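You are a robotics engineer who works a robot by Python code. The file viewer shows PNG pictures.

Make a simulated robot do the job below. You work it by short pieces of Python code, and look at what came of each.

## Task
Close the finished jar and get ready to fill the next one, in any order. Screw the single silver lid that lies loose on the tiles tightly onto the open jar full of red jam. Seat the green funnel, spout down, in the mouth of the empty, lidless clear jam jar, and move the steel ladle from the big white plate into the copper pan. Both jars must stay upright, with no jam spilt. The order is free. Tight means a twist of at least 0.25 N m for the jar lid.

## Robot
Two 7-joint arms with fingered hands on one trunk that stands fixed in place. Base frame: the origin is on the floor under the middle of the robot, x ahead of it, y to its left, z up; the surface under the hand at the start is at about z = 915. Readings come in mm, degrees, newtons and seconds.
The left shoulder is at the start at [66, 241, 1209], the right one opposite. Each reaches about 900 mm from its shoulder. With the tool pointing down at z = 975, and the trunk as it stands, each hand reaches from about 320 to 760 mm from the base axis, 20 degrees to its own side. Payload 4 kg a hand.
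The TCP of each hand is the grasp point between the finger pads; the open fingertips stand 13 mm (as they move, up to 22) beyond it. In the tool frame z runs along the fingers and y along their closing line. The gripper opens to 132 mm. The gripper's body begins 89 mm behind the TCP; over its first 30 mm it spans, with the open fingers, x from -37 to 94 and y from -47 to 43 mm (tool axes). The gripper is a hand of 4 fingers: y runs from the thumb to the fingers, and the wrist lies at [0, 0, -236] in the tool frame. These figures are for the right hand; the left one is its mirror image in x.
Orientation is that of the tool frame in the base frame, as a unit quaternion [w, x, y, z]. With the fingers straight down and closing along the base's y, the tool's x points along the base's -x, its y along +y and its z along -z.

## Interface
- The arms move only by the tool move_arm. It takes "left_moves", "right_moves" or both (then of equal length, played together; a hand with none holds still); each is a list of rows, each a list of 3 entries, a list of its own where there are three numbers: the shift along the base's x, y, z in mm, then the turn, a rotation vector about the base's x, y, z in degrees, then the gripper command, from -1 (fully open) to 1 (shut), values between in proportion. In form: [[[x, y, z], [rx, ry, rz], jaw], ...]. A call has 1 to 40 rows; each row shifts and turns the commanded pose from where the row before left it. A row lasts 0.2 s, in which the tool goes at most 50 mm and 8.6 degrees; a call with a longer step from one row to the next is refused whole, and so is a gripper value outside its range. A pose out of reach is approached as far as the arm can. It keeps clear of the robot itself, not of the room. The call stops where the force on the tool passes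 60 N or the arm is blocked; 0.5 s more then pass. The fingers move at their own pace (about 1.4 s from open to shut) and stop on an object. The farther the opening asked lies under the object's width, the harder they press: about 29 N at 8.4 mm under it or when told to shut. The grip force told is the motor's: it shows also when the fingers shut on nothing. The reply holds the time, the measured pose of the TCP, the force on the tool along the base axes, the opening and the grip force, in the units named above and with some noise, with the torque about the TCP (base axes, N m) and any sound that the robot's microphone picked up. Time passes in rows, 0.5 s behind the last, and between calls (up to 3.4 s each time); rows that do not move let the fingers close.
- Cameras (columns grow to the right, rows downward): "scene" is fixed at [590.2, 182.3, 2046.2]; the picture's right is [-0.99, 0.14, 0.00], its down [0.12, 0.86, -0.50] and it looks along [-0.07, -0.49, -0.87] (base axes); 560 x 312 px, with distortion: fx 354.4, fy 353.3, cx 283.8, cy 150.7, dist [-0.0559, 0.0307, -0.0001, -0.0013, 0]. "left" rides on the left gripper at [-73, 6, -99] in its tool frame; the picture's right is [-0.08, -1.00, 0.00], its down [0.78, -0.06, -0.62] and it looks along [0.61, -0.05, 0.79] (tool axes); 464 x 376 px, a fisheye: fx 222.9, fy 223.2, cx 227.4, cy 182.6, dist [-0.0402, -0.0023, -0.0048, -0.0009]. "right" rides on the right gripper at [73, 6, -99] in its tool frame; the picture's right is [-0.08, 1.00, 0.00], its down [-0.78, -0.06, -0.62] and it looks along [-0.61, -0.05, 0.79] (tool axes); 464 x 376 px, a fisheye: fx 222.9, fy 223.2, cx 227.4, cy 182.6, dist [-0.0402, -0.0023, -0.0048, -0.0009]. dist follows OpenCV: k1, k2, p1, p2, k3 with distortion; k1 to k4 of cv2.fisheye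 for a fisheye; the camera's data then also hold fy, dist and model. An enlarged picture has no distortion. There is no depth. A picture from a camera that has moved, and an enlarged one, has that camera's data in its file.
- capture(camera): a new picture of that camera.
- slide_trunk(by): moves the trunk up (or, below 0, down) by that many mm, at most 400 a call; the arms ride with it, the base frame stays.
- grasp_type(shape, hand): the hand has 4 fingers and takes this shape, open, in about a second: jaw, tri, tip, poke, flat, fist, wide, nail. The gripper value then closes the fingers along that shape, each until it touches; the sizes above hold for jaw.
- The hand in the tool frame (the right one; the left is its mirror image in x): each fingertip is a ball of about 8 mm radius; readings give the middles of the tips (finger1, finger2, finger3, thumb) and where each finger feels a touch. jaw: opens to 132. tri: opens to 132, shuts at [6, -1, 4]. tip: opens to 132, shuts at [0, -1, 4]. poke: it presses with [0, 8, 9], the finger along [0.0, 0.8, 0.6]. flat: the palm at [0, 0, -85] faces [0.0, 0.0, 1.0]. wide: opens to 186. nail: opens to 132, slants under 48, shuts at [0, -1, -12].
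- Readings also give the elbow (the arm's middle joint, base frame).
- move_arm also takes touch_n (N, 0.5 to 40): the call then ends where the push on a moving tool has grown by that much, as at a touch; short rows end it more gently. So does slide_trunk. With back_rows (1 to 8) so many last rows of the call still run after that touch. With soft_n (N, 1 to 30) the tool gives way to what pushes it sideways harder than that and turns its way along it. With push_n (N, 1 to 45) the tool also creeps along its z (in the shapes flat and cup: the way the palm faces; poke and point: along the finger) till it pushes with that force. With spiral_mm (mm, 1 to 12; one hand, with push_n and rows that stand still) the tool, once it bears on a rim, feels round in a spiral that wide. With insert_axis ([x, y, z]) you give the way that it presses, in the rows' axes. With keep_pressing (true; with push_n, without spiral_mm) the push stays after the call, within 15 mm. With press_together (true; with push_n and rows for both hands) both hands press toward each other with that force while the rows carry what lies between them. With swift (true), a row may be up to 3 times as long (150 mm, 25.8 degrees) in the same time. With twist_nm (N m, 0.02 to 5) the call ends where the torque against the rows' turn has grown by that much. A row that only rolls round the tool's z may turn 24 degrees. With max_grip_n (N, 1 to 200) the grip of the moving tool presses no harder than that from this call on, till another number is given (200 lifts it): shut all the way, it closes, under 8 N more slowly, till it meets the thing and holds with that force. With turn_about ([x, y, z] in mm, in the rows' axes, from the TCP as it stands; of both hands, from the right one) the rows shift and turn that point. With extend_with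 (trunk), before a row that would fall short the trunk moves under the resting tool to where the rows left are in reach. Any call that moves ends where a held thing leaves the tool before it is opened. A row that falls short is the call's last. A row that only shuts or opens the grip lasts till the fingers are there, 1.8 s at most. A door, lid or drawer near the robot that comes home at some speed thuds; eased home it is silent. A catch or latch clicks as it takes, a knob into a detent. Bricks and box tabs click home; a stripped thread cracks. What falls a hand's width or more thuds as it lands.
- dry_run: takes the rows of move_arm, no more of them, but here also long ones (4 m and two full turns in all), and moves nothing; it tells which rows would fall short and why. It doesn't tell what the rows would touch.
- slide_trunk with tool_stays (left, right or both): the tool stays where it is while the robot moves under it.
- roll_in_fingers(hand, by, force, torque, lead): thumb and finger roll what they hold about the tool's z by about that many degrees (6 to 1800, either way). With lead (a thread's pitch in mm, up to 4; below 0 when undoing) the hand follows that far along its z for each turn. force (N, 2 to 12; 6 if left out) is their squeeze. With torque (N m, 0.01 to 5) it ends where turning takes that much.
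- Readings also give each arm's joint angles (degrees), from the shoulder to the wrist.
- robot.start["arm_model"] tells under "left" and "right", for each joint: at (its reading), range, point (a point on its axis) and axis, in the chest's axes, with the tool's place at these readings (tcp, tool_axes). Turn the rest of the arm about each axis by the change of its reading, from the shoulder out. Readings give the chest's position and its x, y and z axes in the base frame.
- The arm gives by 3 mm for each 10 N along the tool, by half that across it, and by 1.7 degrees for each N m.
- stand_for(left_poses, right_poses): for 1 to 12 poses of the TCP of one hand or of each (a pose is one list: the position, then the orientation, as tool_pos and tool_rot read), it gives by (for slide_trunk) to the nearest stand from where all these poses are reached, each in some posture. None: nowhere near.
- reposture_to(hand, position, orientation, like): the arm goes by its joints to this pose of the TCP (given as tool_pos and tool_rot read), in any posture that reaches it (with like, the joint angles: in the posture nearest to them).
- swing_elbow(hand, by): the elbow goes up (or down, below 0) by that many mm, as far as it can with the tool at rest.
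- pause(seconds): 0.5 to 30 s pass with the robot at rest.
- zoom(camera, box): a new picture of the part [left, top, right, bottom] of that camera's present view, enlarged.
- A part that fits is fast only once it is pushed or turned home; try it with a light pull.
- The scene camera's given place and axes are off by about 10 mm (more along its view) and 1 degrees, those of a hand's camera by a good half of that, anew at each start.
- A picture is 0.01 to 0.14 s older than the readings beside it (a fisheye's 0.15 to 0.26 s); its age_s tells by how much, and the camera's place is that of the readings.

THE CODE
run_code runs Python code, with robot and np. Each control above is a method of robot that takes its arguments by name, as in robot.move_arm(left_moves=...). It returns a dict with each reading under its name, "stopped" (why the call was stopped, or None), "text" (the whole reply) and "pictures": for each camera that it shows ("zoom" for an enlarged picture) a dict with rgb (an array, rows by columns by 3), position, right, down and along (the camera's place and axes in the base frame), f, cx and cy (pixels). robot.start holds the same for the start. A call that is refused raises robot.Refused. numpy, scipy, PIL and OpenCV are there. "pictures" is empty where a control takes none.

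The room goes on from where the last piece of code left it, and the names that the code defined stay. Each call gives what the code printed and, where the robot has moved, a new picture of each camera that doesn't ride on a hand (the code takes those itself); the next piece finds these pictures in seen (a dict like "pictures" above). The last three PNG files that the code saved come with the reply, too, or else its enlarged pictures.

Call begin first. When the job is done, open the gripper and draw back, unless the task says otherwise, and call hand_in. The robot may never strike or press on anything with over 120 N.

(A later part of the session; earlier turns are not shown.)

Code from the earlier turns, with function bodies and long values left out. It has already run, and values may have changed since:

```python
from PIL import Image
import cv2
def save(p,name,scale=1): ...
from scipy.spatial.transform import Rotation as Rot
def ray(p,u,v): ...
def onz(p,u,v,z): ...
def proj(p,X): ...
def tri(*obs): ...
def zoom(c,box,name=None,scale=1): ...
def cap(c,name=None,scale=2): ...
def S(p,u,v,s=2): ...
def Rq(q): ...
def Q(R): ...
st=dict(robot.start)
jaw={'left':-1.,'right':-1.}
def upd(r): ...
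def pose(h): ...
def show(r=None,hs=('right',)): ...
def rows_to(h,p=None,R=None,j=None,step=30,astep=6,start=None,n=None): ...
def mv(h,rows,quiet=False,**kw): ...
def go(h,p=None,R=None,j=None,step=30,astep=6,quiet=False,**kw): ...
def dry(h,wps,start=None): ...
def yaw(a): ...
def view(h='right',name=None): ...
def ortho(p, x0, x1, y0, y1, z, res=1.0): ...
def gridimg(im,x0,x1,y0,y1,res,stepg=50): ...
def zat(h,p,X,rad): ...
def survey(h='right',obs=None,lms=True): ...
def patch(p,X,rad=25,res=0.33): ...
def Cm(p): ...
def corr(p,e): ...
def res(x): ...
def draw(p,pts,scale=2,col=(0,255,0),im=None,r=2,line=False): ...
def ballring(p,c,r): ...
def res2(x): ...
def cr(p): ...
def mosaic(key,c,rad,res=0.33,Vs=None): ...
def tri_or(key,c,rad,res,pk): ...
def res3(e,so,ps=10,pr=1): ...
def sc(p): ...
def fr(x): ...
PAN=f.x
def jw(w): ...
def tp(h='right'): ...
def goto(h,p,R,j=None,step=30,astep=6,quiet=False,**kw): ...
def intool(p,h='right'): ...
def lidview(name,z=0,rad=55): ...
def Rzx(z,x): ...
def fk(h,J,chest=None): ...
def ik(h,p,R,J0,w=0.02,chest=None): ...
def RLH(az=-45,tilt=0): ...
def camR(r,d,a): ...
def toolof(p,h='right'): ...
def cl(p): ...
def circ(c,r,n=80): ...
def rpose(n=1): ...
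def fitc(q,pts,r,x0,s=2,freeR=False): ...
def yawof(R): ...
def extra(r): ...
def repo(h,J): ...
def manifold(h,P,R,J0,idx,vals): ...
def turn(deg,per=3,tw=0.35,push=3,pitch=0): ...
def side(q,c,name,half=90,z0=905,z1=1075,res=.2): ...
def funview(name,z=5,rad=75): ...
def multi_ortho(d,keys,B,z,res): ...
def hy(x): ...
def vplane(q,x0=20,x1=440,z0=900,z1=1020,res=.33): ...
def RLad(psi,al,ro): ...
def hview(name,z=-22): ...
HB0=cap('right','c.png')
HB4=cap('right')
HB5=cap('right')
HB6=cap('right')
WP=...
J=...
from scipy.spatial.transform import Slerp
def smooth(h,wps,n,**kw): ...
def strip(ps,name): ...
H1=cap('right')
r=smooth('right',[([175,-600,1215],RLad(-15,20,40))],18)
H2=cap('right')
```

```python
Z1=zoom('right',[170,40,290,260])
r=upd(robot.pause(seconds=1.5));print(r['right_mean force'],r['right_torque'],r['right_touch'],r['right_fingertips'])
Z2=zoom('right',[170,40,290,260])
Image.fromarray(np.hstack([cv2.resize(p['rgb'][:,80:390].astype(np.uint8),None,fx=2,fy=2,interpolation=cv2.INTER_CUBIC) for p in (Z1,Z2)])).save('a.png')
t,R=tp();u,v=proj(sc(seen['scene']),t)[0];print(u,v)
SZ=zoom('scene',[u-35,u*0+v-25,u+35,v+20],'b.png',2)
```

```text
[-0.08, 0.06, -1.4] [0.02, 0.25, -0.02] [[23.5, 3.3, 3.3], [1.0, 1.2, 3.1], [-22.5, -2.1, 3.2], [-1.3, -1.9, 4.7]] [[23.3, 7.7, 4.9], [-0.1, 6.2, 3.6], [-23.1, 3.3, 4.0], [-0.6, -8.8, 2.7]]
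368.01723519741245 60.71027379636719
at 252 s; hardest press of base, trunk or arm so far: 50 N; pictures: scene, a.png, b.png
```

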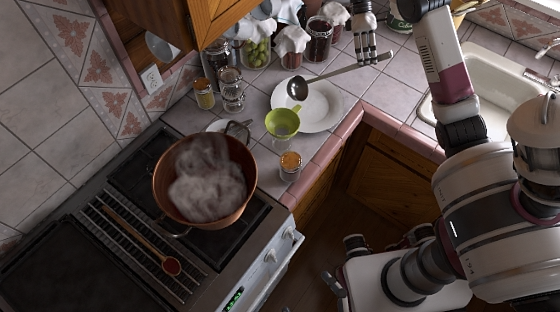

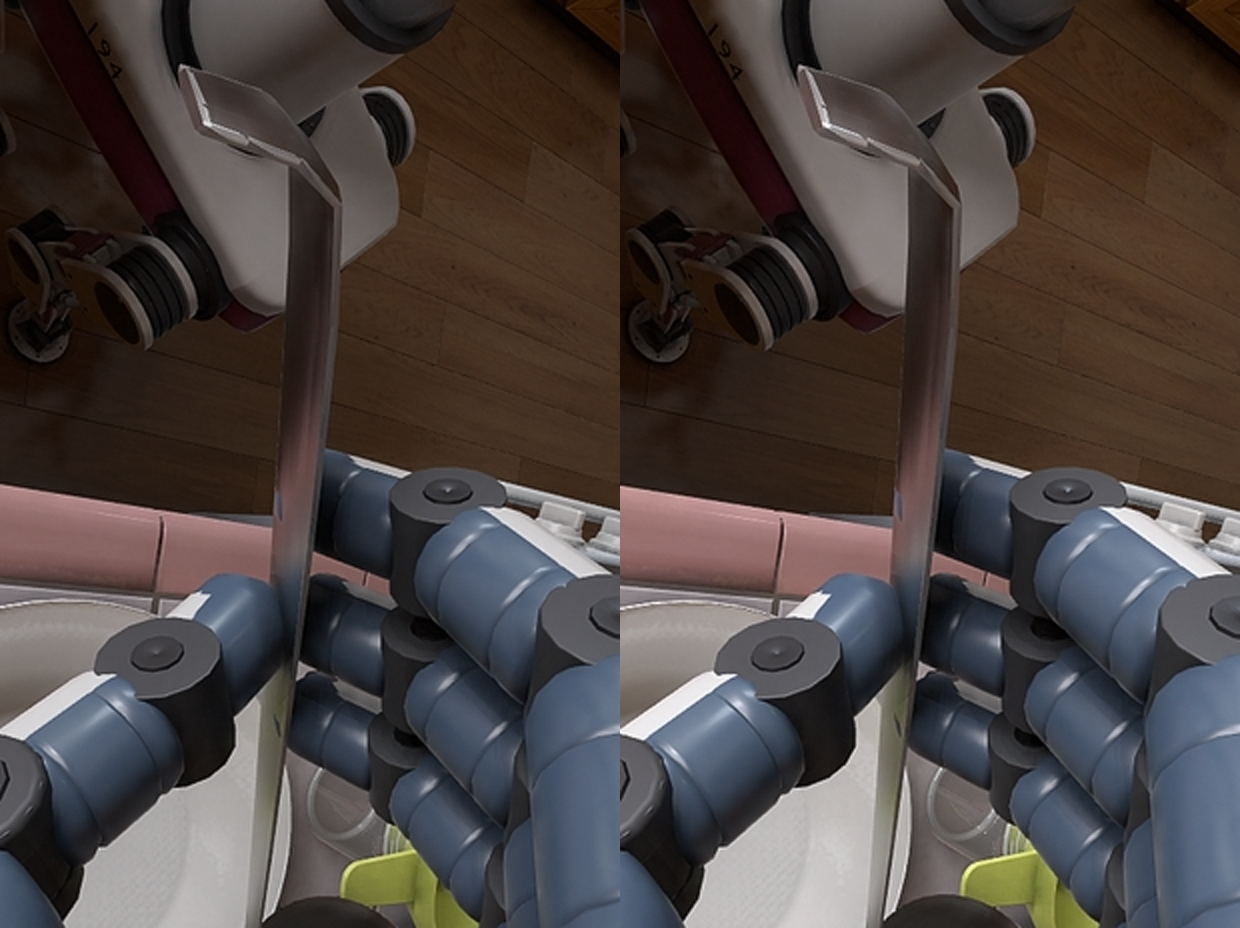

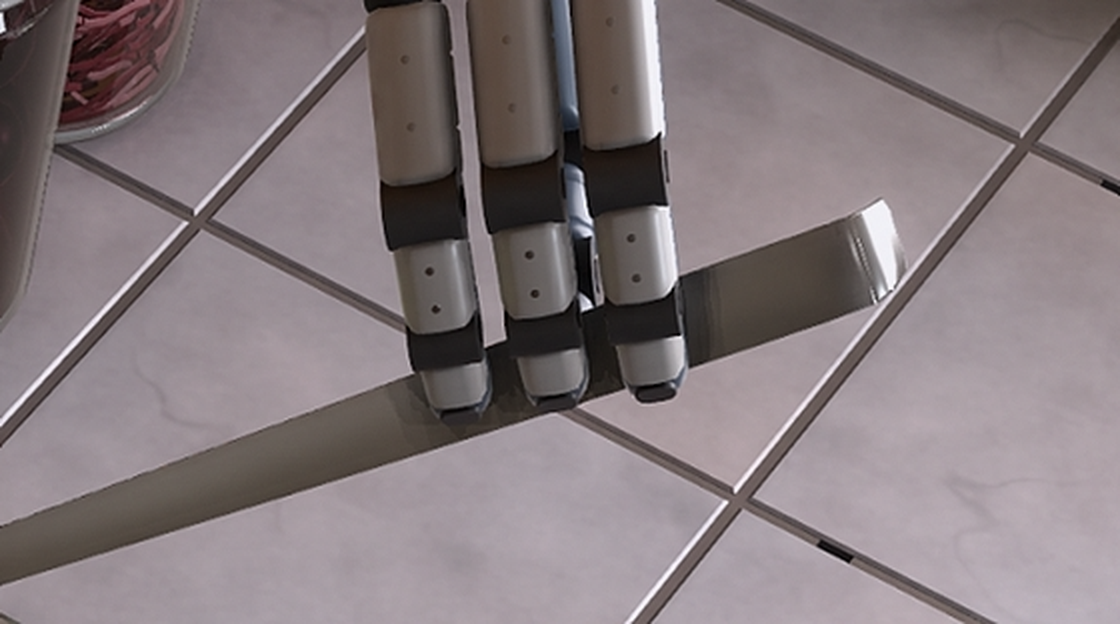

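```python
def bowl_tool(p,u,v,L=250):
    q=cr(p);t,R=toolof(p);o,d=ray(q,u,v);o=R.inv().apply(o-t);d=R.inv().apply(d)
    b=o@d;s_=-b+np.sqrt(b*b-(o@o-L*L));return o+s_*d
BT=bowl_tool(H2,241,280,245);print(BT, 'at grasp',bowl_tool(HB0,(310)/3+160,(845)/3+30,245))
WP=[([250,-510,1295],(-19,27,54)),([370,-390,1375],(-25,35,75)),([490,-265,1410],(-35,38,87))]
for P,a in WP: print(np.array(P)+RLad(*a).apply(BT))
r=smooth('right',[(P,RLad(*a)) for P,a in WP],40)
H3=cap('right');strip([H1,H2,H3],'a.png')
cap('left','b.png')
```

```text
[-238.5    3.1   55.8] at grasp [-242.5   34.6   -1.1]
[ 453.3 -530.3 1159.8]
[ 564.3 -420.3 1228.8]
[ 676.1 -327.1 1263.3]
right pos [ 489.3 -264.8 1408.6] x [-0.646, 0.452, 0.616] z [0.548, 0.836, -0.039] F [-0.6, 0.1, -1.0] T [0.05, 0.21, -0.01] w 0.0 gf 28.9 
   J [160.2, 4.6, -38.7, 117.2, 91.0, -98.1, -98.1] el [188.0, -287.3, 1618.0]
[[23.7, 3.4, 3.8], [0.5, 1.3, 3.6], [-21.9, -2.3, 3.0], [-0.7, -1.6, 4.8]] ["right joints allow a turn about the tool's z of: [270.0, -70.0]"]
at 261 s; hardest press of base, trunk or arm so far: 50 N; pictures: scene, a.png, b.png
```

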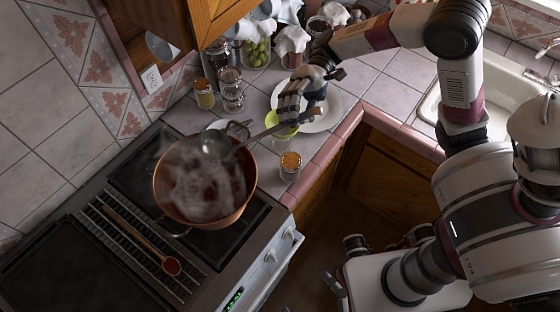

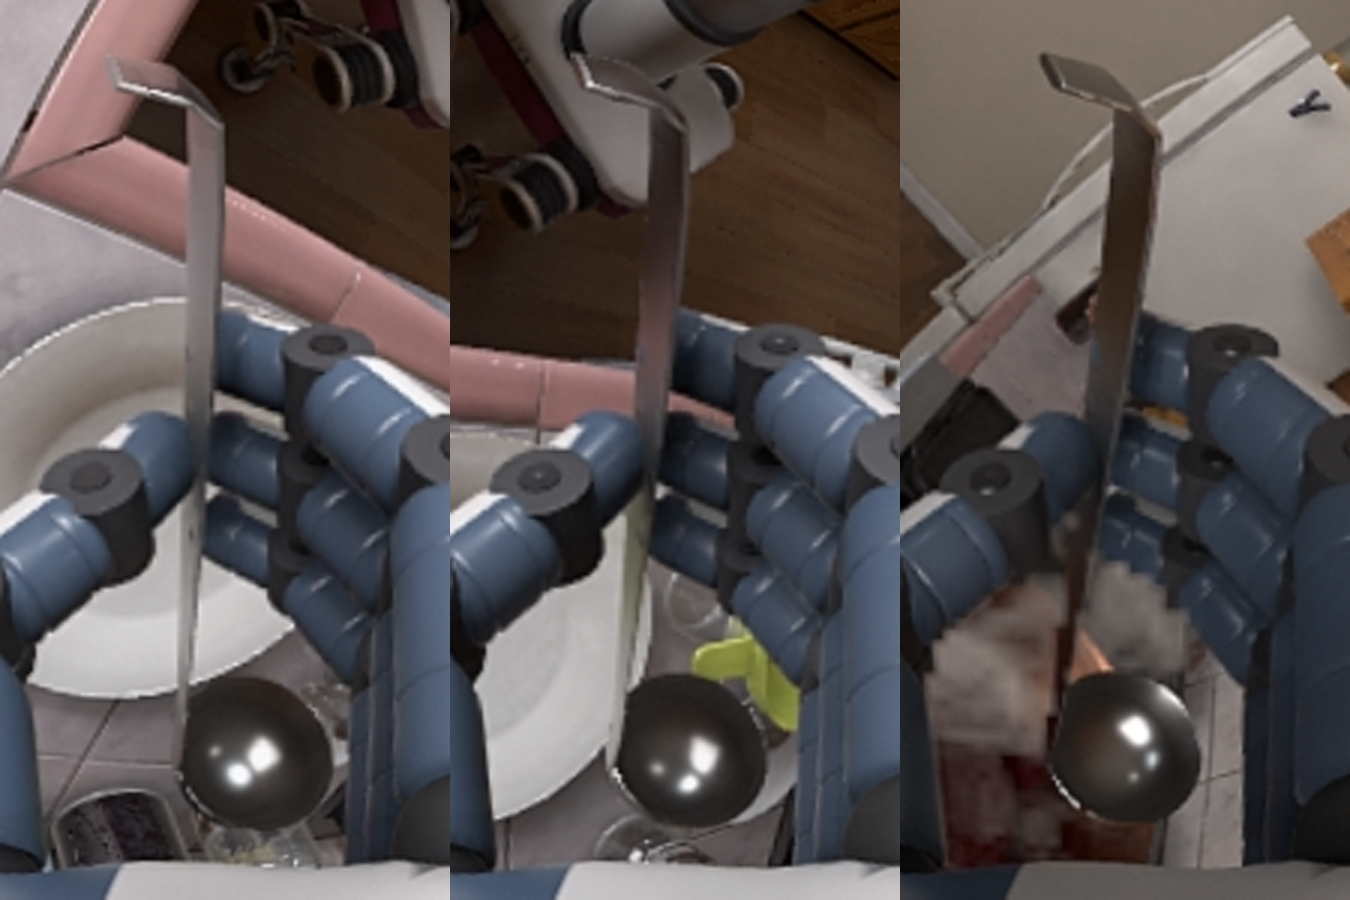

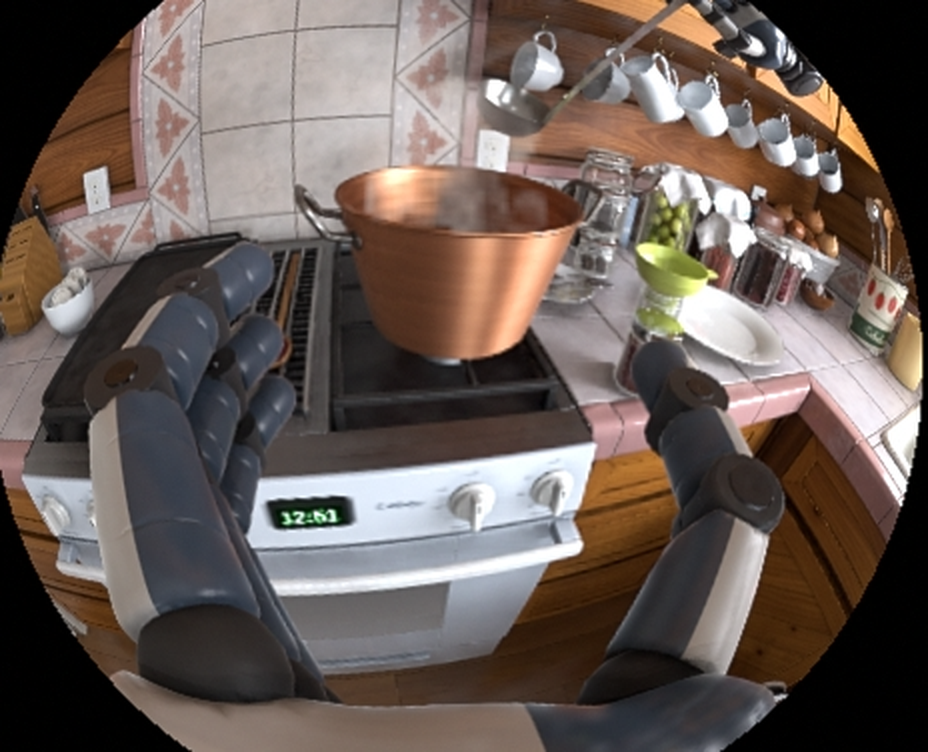

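```python
SZ=zoom('scene',[190,95,320,170],'a.png',2)
LZ=zoom('left',[230,0,350,80],'b.png',2)
RZ=zoom('right',[200,235,280,320],'c.png',2)
t3,R3=tp()
```

```text
at 261 s; hardest press of base, trunk or arm so far: 50 N; pictures: a.png, b.png, c.png
```

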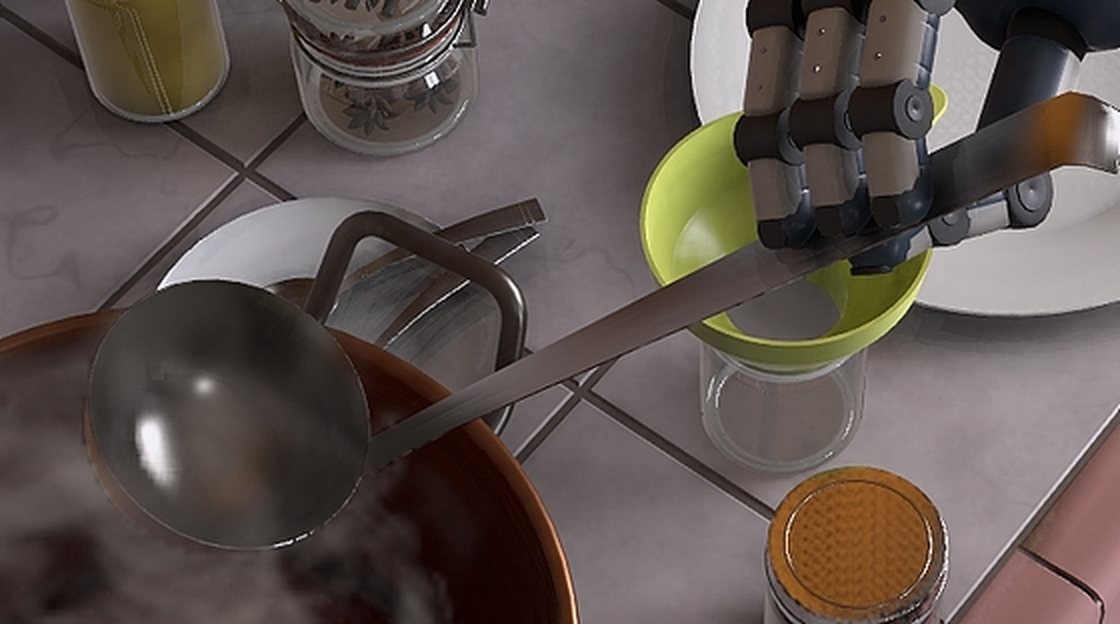

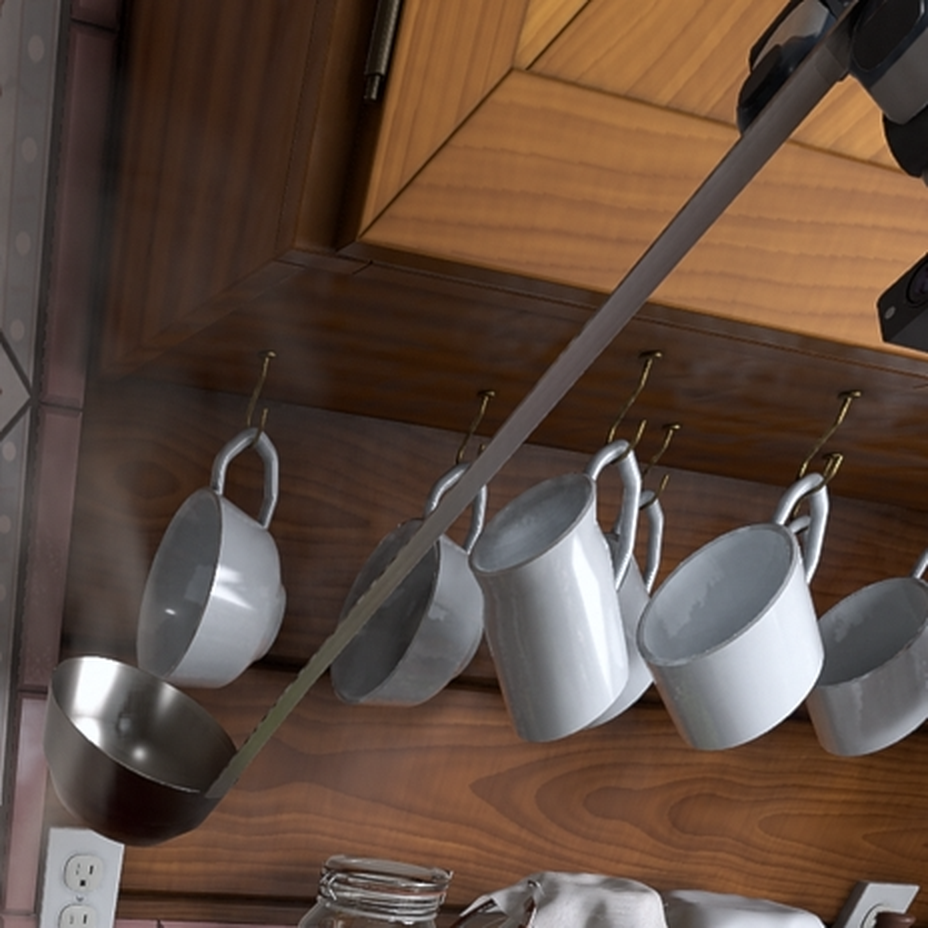

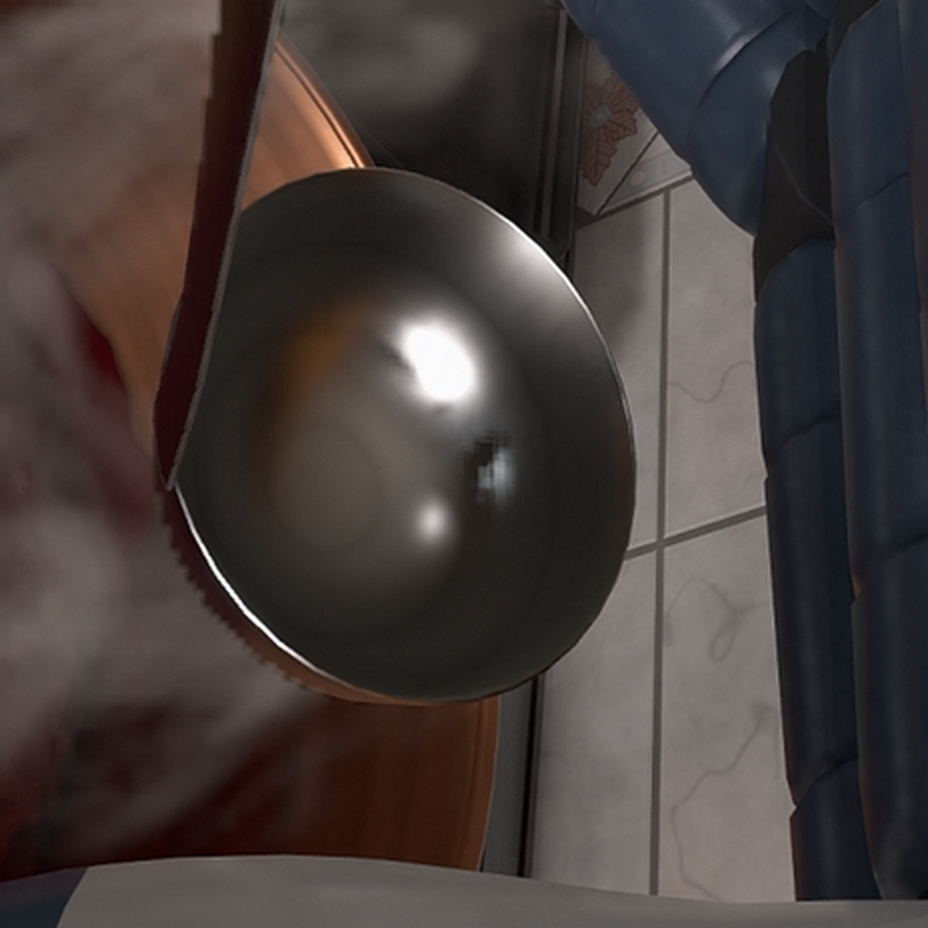

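```python
Cw,e1=tri(S(sc(SZ),229,414),S(cl(LZ),144,728),S(cr(RZ),403,432));Jw,e2=tri(S(sc(SZ),368,457),S(cl(LZ),215,796),S(cr(RZ),166,445))
print(Cw,e1,Jw,e2,np.linalg.norm(Cw-Jw))
Ct=R3.inv().apply(Cw-t3);Jt=R3.inv().apply(Jw-t3);Gt=np.array([0,0,4.]);print(Ct,Jt,np.linalg.norm(Jt-Gt))
hT=(Gt-Jt)/np.linalg.norm(Gt-Jt);nT=Ct-Jt;nT-=hT*(nT@hT);nT/=np.linalg.norm(nT);LT=np.stack([hT,nT,np.cross(hT,nT)],1)
print('ladle world h',R3.apply(hT).round(2).tolist(),'n',R3.apply(nT).round(2).tolist())
def plan(phi,theta,beyond,lift=0,roll=0):
    p,a=np.radians([phi,theta]);o=np.array([np.cos(p),np.sin(p),0]);h=o*np.cos(a)+[0,0,np.sin(a)];n=-o*np.sin(a)+[0,0,np.cos(a)]
    n=Rot.from_rotvec(h*np.radians(roll)).apply(n)
    R=Rot.from_matrix(np.stack([h,n,np.cross(h,n)],1)@LT.T)
    rim=np.array([PAN[0],PAN[1],1132])+o*147
    P=rim+h*beyond-R.apply(Gt)+[0,0,lift]
    return P,R
for phi in (135,150,160):
  for th in (48,52):
    P,R=plan(phi,th,40);C=P+R.apply(Ct)
    J,e=ik('right',P,R,[125,10,-10,111,120,-85,-120]);pts=fk('right',J)[0]
    print(phi,th,P,'z',R.apply([0,0,1]).round(2).tolist(),'C',C,round(np.hypot(*(C[:2]-PAN[:2]))),J,round(e,1),'wr',pts[5])
```

```text
[ 676.9 -323.7 1251.2] [1.5, 1.8, 1.8] [ 635.3 -312.3 1232.6] [1.2, 1.1, 0.2] 46.91946973084711
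[-244.1   -5.7   59.7] [-223.5  -46.    47.3] 232.27964406847892
ladle world h [-0.62, 0.22, 0.75] n [0.73, -0.19, 0.65]
135 48 [ 599.  -179.7 1161.7] z [0.88, 0.47, 0.01] C [ 742.6 -317.9 1008.5] 24 [ 124.2    5.4   -5.7  121.7  144.   -89.6 -139.7] 0.0 wr [ 390.9 -291.8 1159.8]
135 52 [ 600.5 -181.2 1163.6] z [0.88, 0.47, -0.01] C [ 736.3 -311.6  996.9] 15 [ 125.4    6.1   -5.6  121.9  143.4  -87.4 -135.8] 0.0 wr [ 392.4 -293.3 1166.4]
150 48 [ 572.  -216.6 1161.7] z [0.73, 0.69, 0.01] C [ 746.5 -312.9 1008.5] 24 [ 123.7   12.9  -15.3  115.5  118.2  -92.1 -133.1] 0.0 wr [ 400.  -378.7 1159.8]
150 52 [ 573.9 -217.6 1163.6] z [0.73, 0.69, -0.01] C [ 738.7 -308.4  996.9] 15 [ 124.8   13.1  -15.5  115.6  117.6  -90.3 -128.6] 0.0 wr [ 401.9 -379.8 1166.4]
160 48 [ 559.7 -244.5 1161.7] z [0.6, 0.8, 0.01] C [ 748.3 -309.  1008.5] 24 [ 122.    16.5  -20.2  107.1  104.2  -95.9 -127. ] 0.0 wr [ 418.5 -434.  1159.8]
160 52 [ 561.7 -245.2 1163.6] z [0.6, 0.8, -0.01] C [ 739.8 -306.   996.9] 15 [ 122.9   16.2  -20.6  107.2  103.8  -94.6 -122.3] 0.0 wr [ 420.5 -434.7 1166.4]
at 261 s; hardest press of base, trunk or arm so far: 50 N; pictures: none, as the robot has not moved
```

```python
Pf,Rf=plan(145,51,42);print(Pf,Pf+Rf.apply(Ct))
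r=smooth('right',[(Pf+[-10,-8,190],Rf),(Pf+[0,0,130],Rf)],20)
H4=cap('right')
r=smooth('right',[(Pf+[0,0,38],Rf)],18,touch_n=3)
H5=cap('right');strip([H3,H4,H5],'a.png');print(tp()[0])
LZ=zoom('left',[190,40,370,190],'b.png',2)
SZ=zoom('scene',[150,115,320,235],'c.png',2)
```

```text
[ 580.2 -203.7 1164.7] [ 738.9 -310.1 1001.3]
right pos [ 581.2 -204.2 1294.4] x [-0.471, 0.598, 0.649] z [0.783, 0.622, -0.006] F [0.2, 0.6, -0.9] T [0.1, 0.23, 0.0] w 0.0 gf 29.0 
   J [144.5, -0.4, -21.1, 124.3, 125.9, -87.0, -114.4] el [274.0, -251.2, 1572.0]
[[23.9, 3.2, 4.0], [1.5, 0.5, 2.7], [-22.2, -1.0, 3.5], [-1.2, -2.3, 4.9]] ["right joints allow a turn about the tool's z of: [360.0, -70.0]"]
right pos [ 578.7 -203.9 1203.2] x [-0.47, 0.597, 0.65] z [0.782, 0.623, -0.007] F [-0.5, 0.6, -0.9] T [0.14, 0.18, -0.01] w 0.0 gf 28.7 
   J [129.8, 2.8, -18.5, 121.7, 128.8, -93.8, -124.7] el [334.1, -267.0, 1505.7]
[[23.3, 3.3, 4.1], [1.3, 1.9, 2.4], [-22.4, -1.3, 3.4], [-1.2, -1.8, 3.4]] ["right joints allow a turn about the tool's z of: [340.0, -60.0]"]
[ 578.3 -203.1 1202.2]
at 270 s; hardest press of base, trunk or arm so far: 50 N; pictures: scene, a.png, b.png, c.png
```

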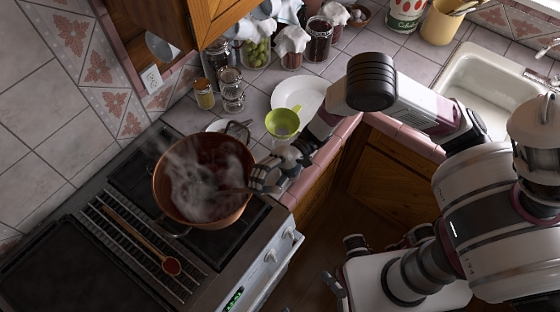

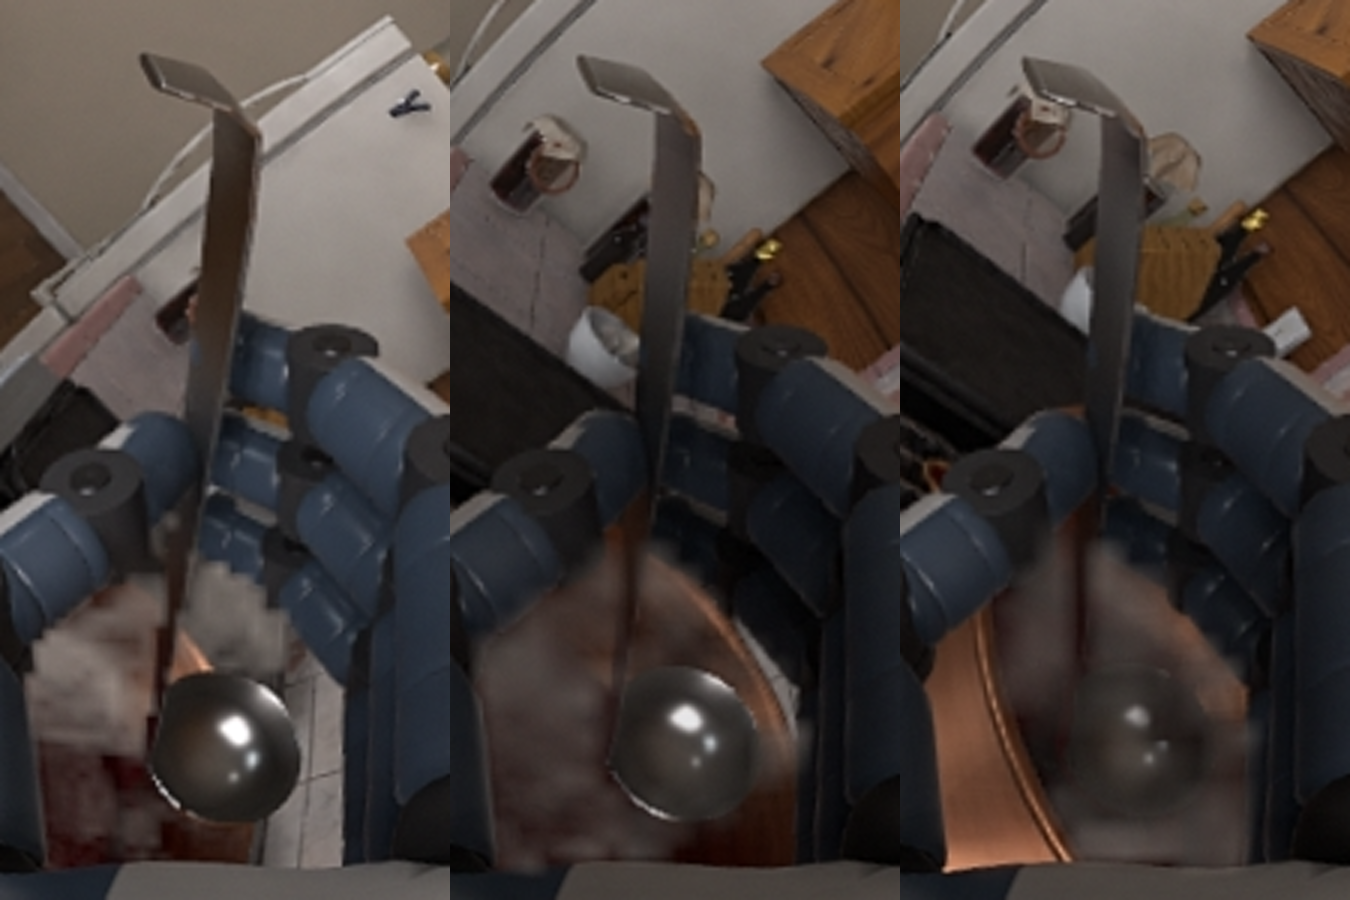

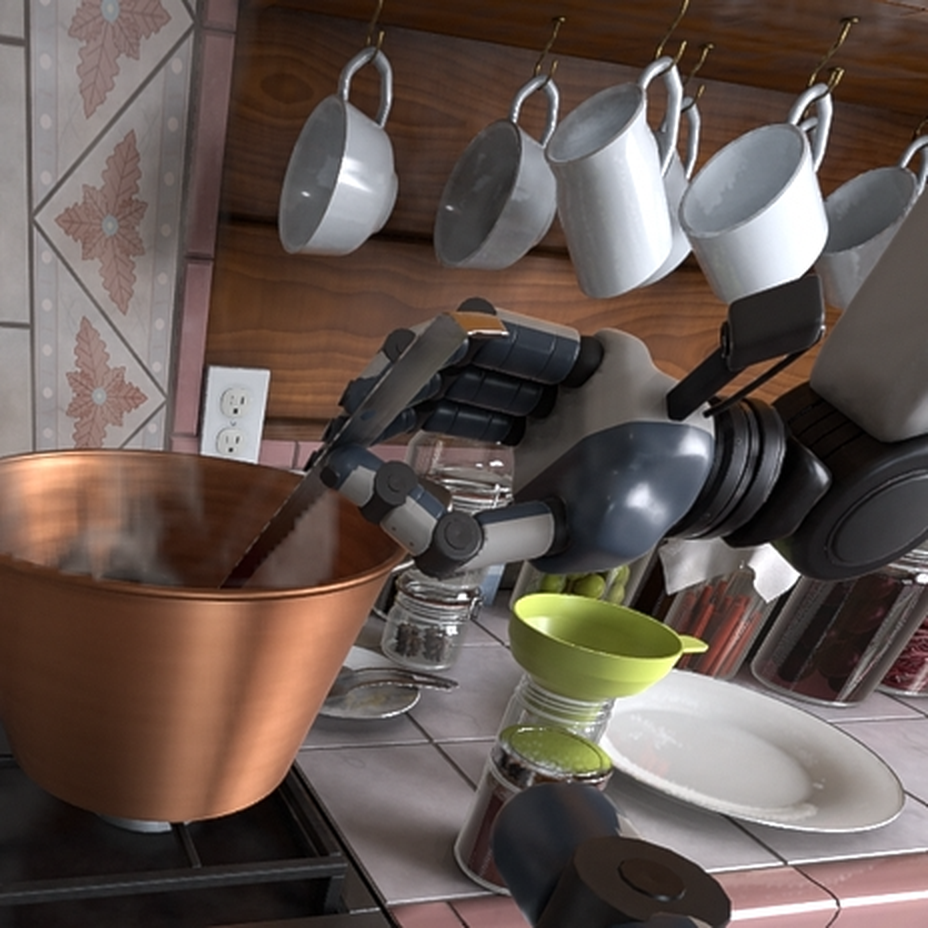

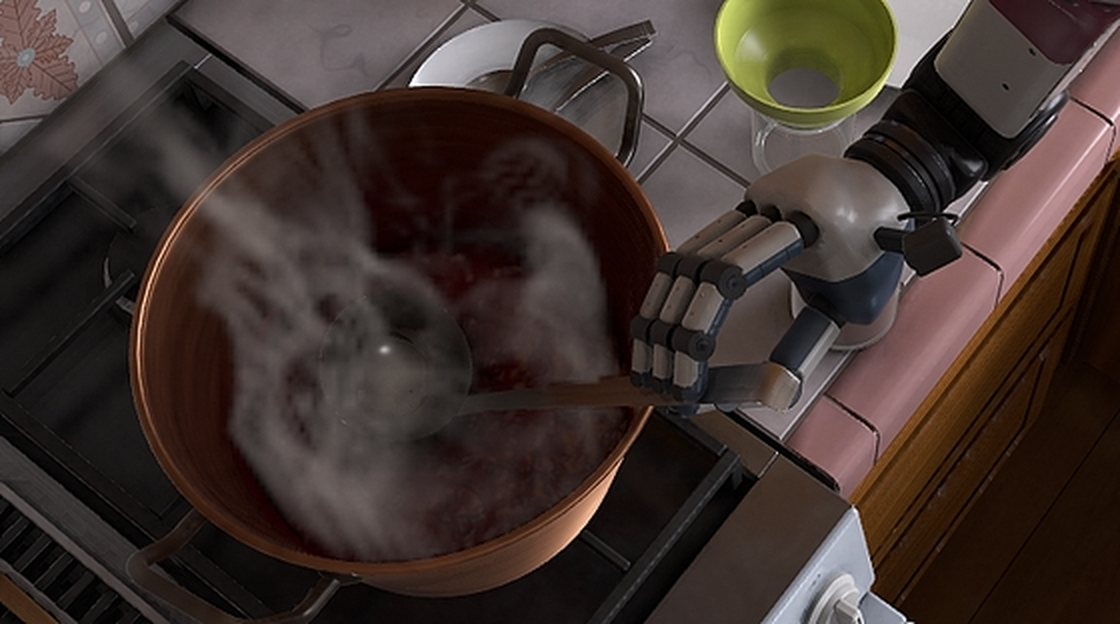

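```python
for k in range(6):
    r=mv('right',[[[0,0,-2],[0,0,0],1.0]]*4,quiet=True,touch_n=2.5)
    r2=upd(robot.pause(seconds=.8))
    print(r2['right_tool_pos'],r2['right_mean force'],r2['right_torque'],r2.get('right_touch'),r['stopped'])
    if r['stopped'] or r2['right_mean force'][2]>0.5: break
H6=cap('right');strip([H4,H5,H6],'a.png')
LZ=zoom('left',[210,70,310,150],'b.png',2)
SZ=zoom('scene',[150,115,320,235],'c.png',2)
```

```text
[579.2, -204.9, 1195.1] [0.09, -0.08, -1.54] [0.12, 0.18, 0.01] [[23.2, 3.7, 4.2], [-0.6, 0.7, 3.0], [-22.7, -0.9, 3.6], [-0.7, -2.4, 4.7]] None
[578.6, -204.0, 1186.7] [-0.38, 0.05, -1.34] [0.11, 0.17, 0.01] [[23.9, 3.5, 3.6], [-0.5, 0.8, 2.9], [-23.0, -0.9, 4.0], [0.2, -2.2, 4.3]] None
[578.5, -204.6, 1177.4] [-0.02, 0.05, -1.16] [0.1, 0.17, 0.02] [[23.2, 2.1, 2.7], [-0.6, 0.5, 2.7], [-23.7, -1.3, 4.6], [0.3, -1.6, 3.5]] None
[579.9, -204.2, 1169.7] [0.06, -0.16, -1.06] [0.03, 0.12, -0.02] [[22.9, 2.1, 3.3], [0.5, 0.9, 3.0], [-23.2, 0.6, 5.4], [0.6, -2.3, 4.2]] None
[580.1, -203.1, 1161.5] [0.41, -0.06, -0.6] [0.08, 0.04, 0.02] [[23.2, 0.8, 1.6], [0.1, 0.7, 3.3], [-22.8, -0.5, 4.9], [0.7, -2.3, 3.2]] None
[579.0, -204.3, 1160.6] [0.76, -0.38, 0.11] [0.02, 0.09, 0.01] [[23.4, 0.2, 2.2], [-0.6, 0.9, 3.3], [-22.3, 0.8, 5.1], [0.5, -2.3, 4.6]] stopped in row 4 (right hand): the force on the tool changed by as much as was asked; the commanded pose now lies on the row's line, as far along as the tool got
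at 282 s; hardest press of base, trunk or arm so far: 50 N; pictures: scene, a.png, b.png, c.png
```

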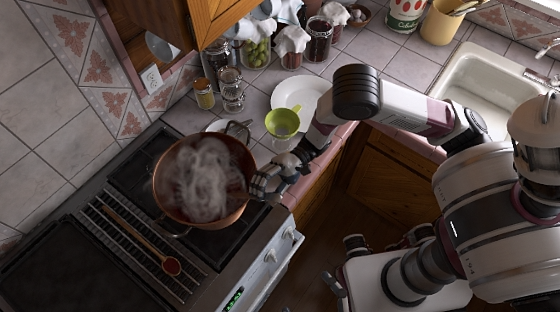

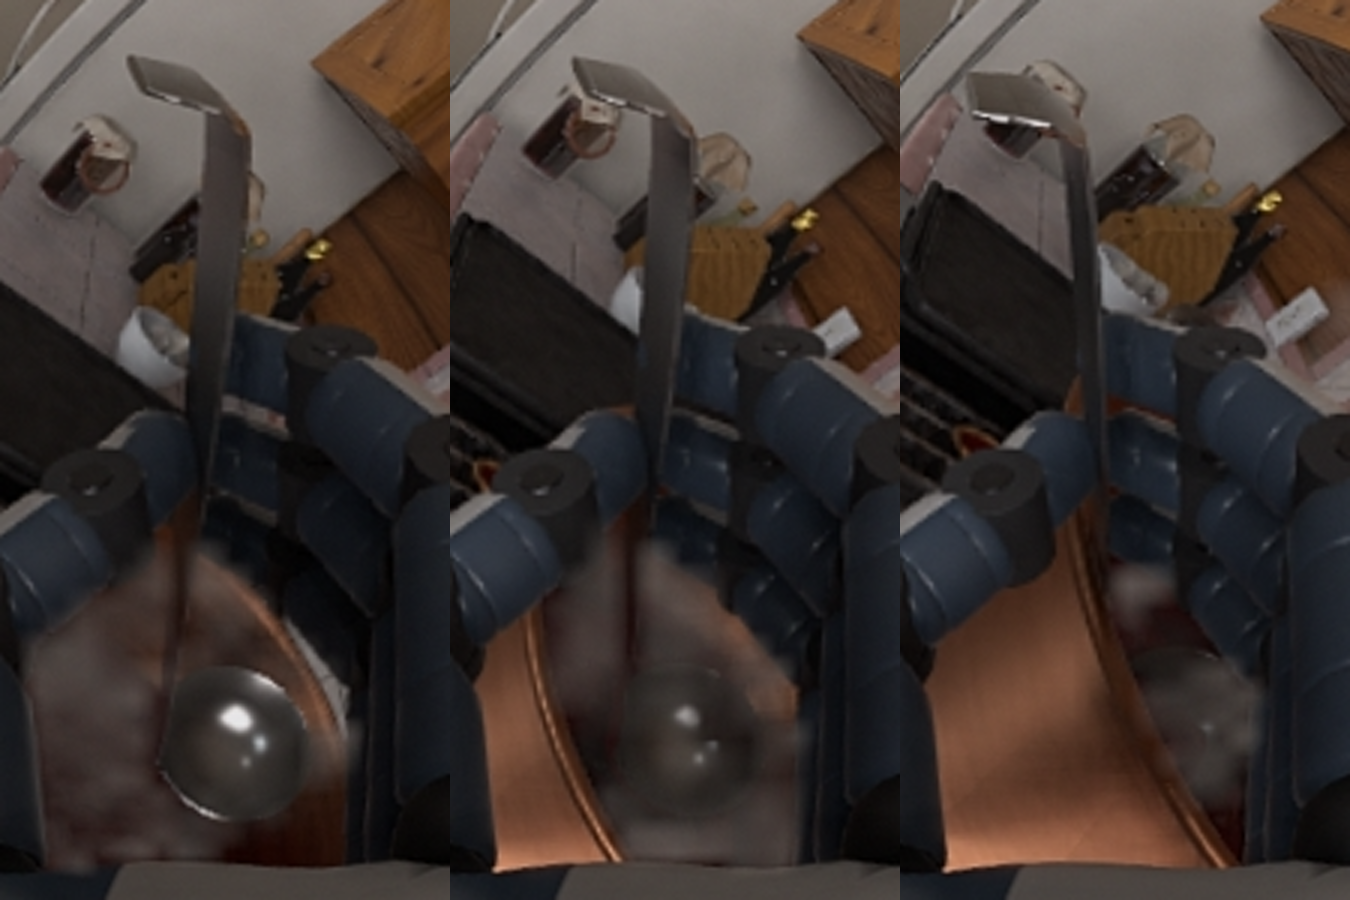

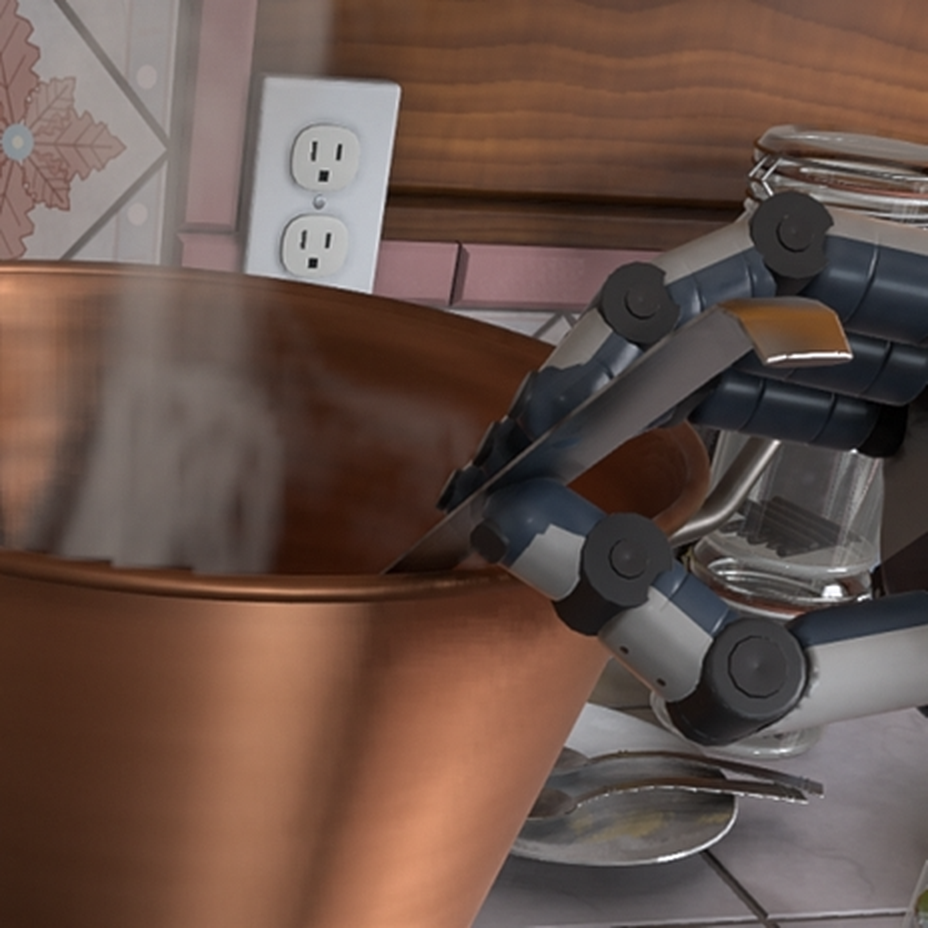

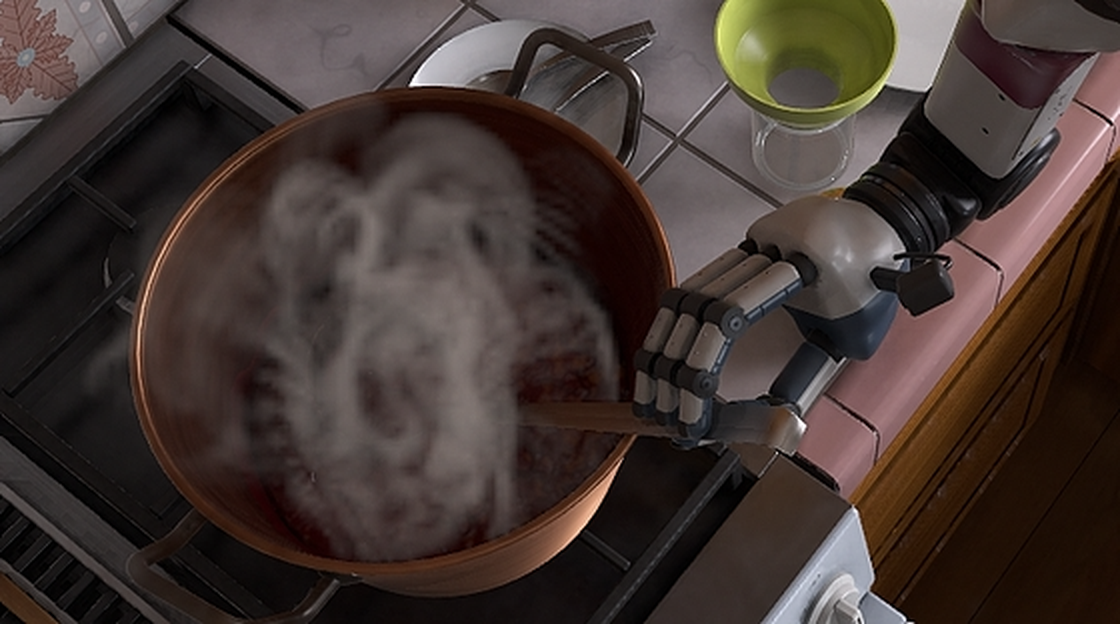

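```python
r=mv('right',[[[0,0,0],[0,0,0],jw(w)] for w in (4,8,12,18,26,36,50,50,50)]);print(r.get('right_touch'),extra(r))
r=upd(robot.pause(seconds=1.5));print(r['right_mean force'],r.get('right_touch'),extra(r))
H7=cap('right','a.png')
LZ=zoom('left',[210,70,310,150],'b.png',2)
SZ=zoom('scene',[150,115,320,235],'c.png',2)
```

```text
right pos [ 578.8 -204.2 1160.6] x [-0.463, 0.602, 0.65] z [0.789, 0.614, -0.007] F [-0.2, 0.4, 0.2] T [0.01, 0.02, 0.0] w 47.6 gf 0.2 
   J [122.5, 4.0, -16.9, 118.9, 130.5, -96.1, -128.5] el [356.4, -272.0, 1469.4]
None ["right joints allow a turn about the tool's z of: [330.0, -60.0]"]
[-0.02, 0.17, -0.09] None []
at 287 s; hardest press of base, trunk or arm so far: 50 N; pictures: scene, a.png, b.png, c.png
```

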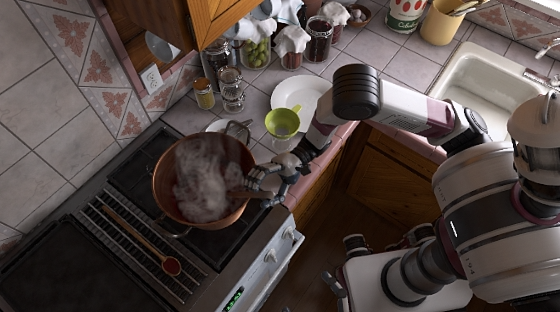

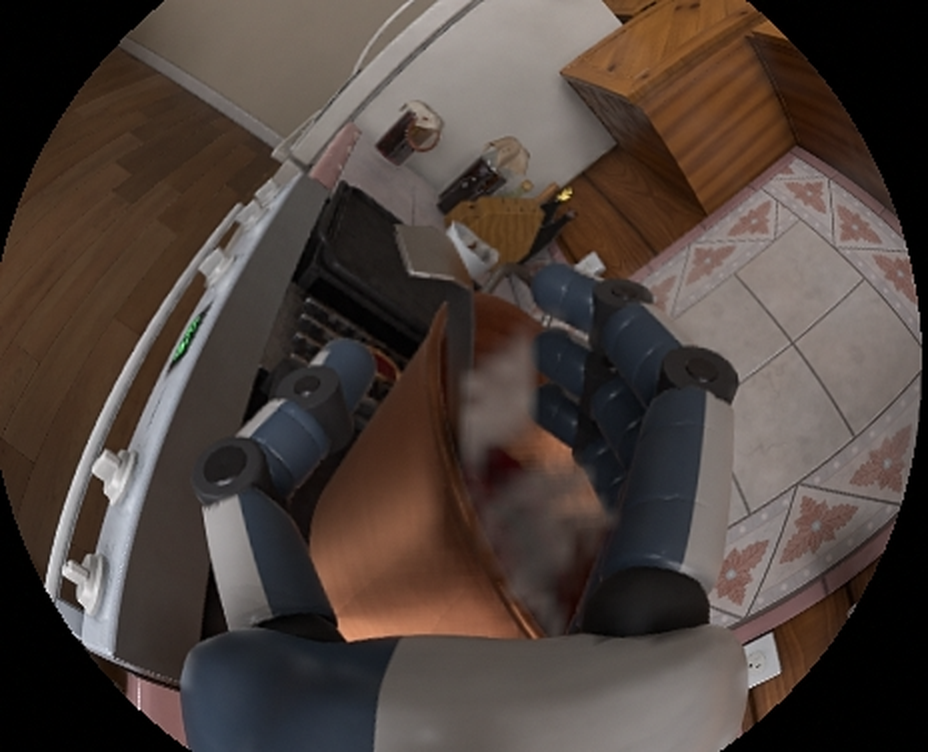

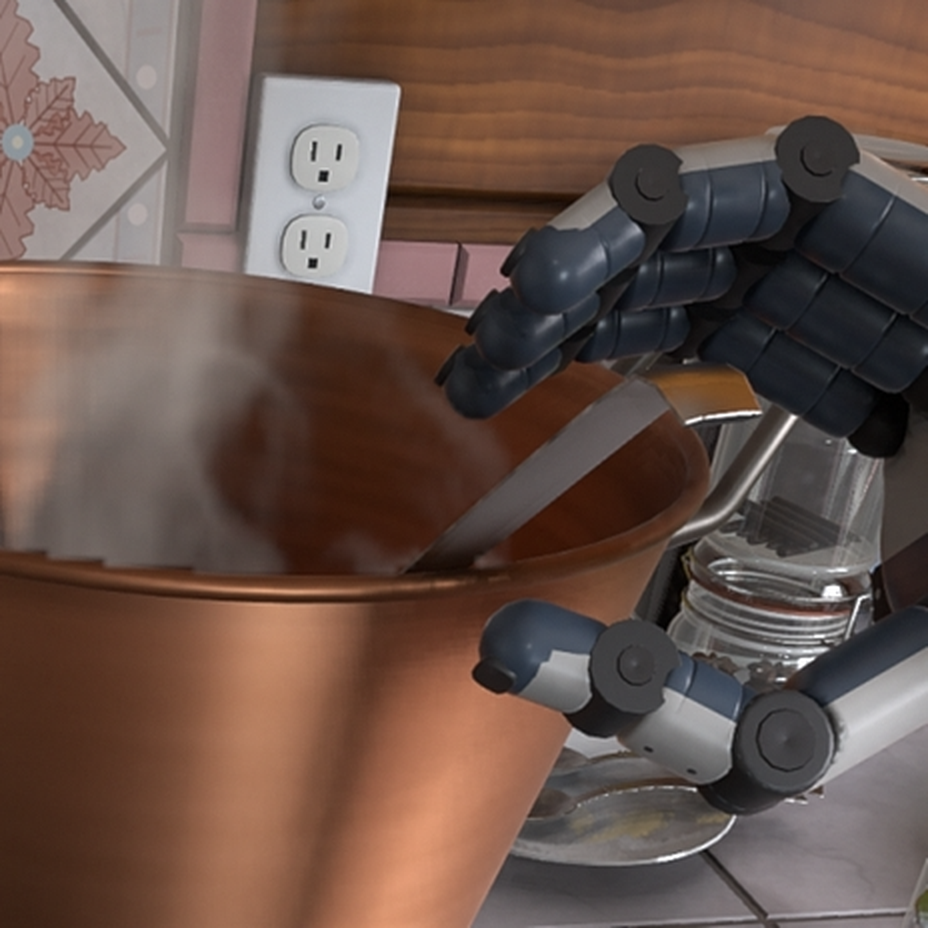

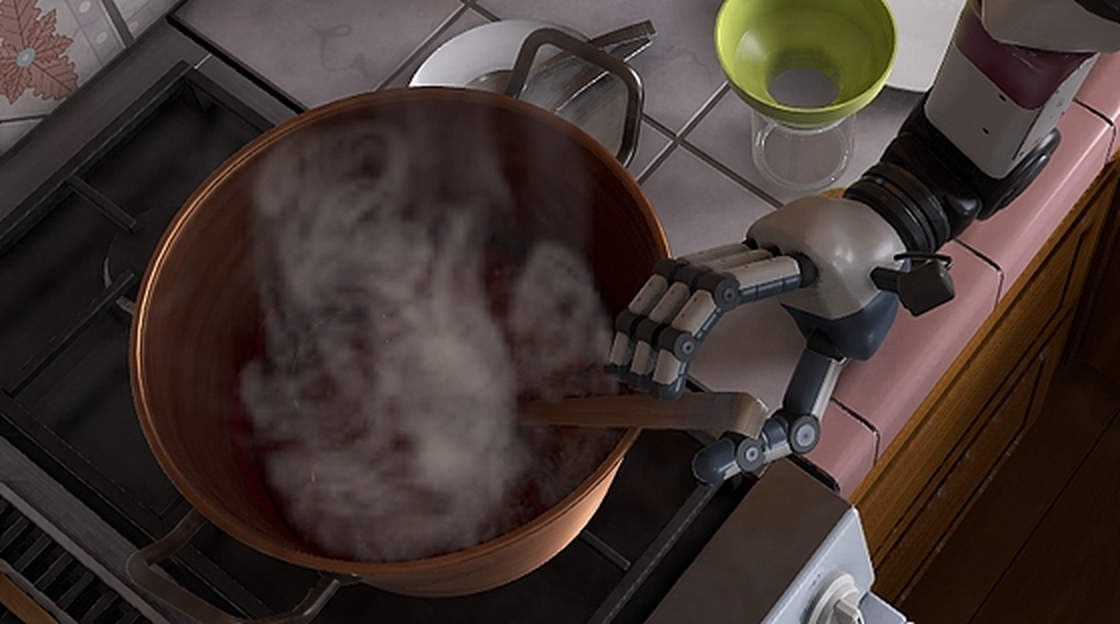

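```python
t,R=pose('right');dz=R.apply([0,0,1])
rows=[[(-dz*6).tolist(),[0,0,0],jw(64)]]*10
print(robot.dry_run(right_moves=rows)['text'].split('\n')[0])
r=mv('right',rows,touch_n=2);print(extra(r))
t,R=pose('right')
jaw['right']=-1.
r=smooth('right',[(t+[-30,-10,50],R),([440,-330,1290],Rot.from_rotvec(R.apply([-1,0,0])*0)*R)],14)
r=upd(robot.pause(seconds=2));print(extra(r))
LZ=zoom('left',[150,60,400,215],'b.png',2)
SZ=zoom('scene',[145,70,350,235],'c.png',2)
cap('right','a.png')
```

```text
every row is in reach
right pos [ 531.4 -241.7 1160.1] x [-0.463, 0.602, 0.65] z [0.789, 0.614, -0.007] F [0.1, 0.4, 0.8] T [0.01, 0.01, -0.03] w 63.3 gf 0.0 
   J [125.0, 13.8, -19.7, 124.8, 119.8, -97.3, -135.8] el [337.9, -336.3, 1474.2]
["right joints allow a turn about the tool's z of: [320.0, -50.0]"]
right pos [ 440.5 -329.9 1291.2] x [-0.463, 0.602, 0.65] z [0.789, 0.614, -0.007] F [-0.2, -0.8, -0.5] T [-0.01, -0.05, 0.01] w 131.3 gf 0.0 
   J [151.8, 16.2, -47.1, 134.7, 96.1, -98.6, -124.0] el [221.6, -358.5, 1586.3]
None ["right joints allow a turn about the tool's z of: [290.0, -50.0]"]
[]
at 296 s; hardest press of base, trunk or arm so far: 50 N; pictures: scene, b.png, c.png, a.png
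```

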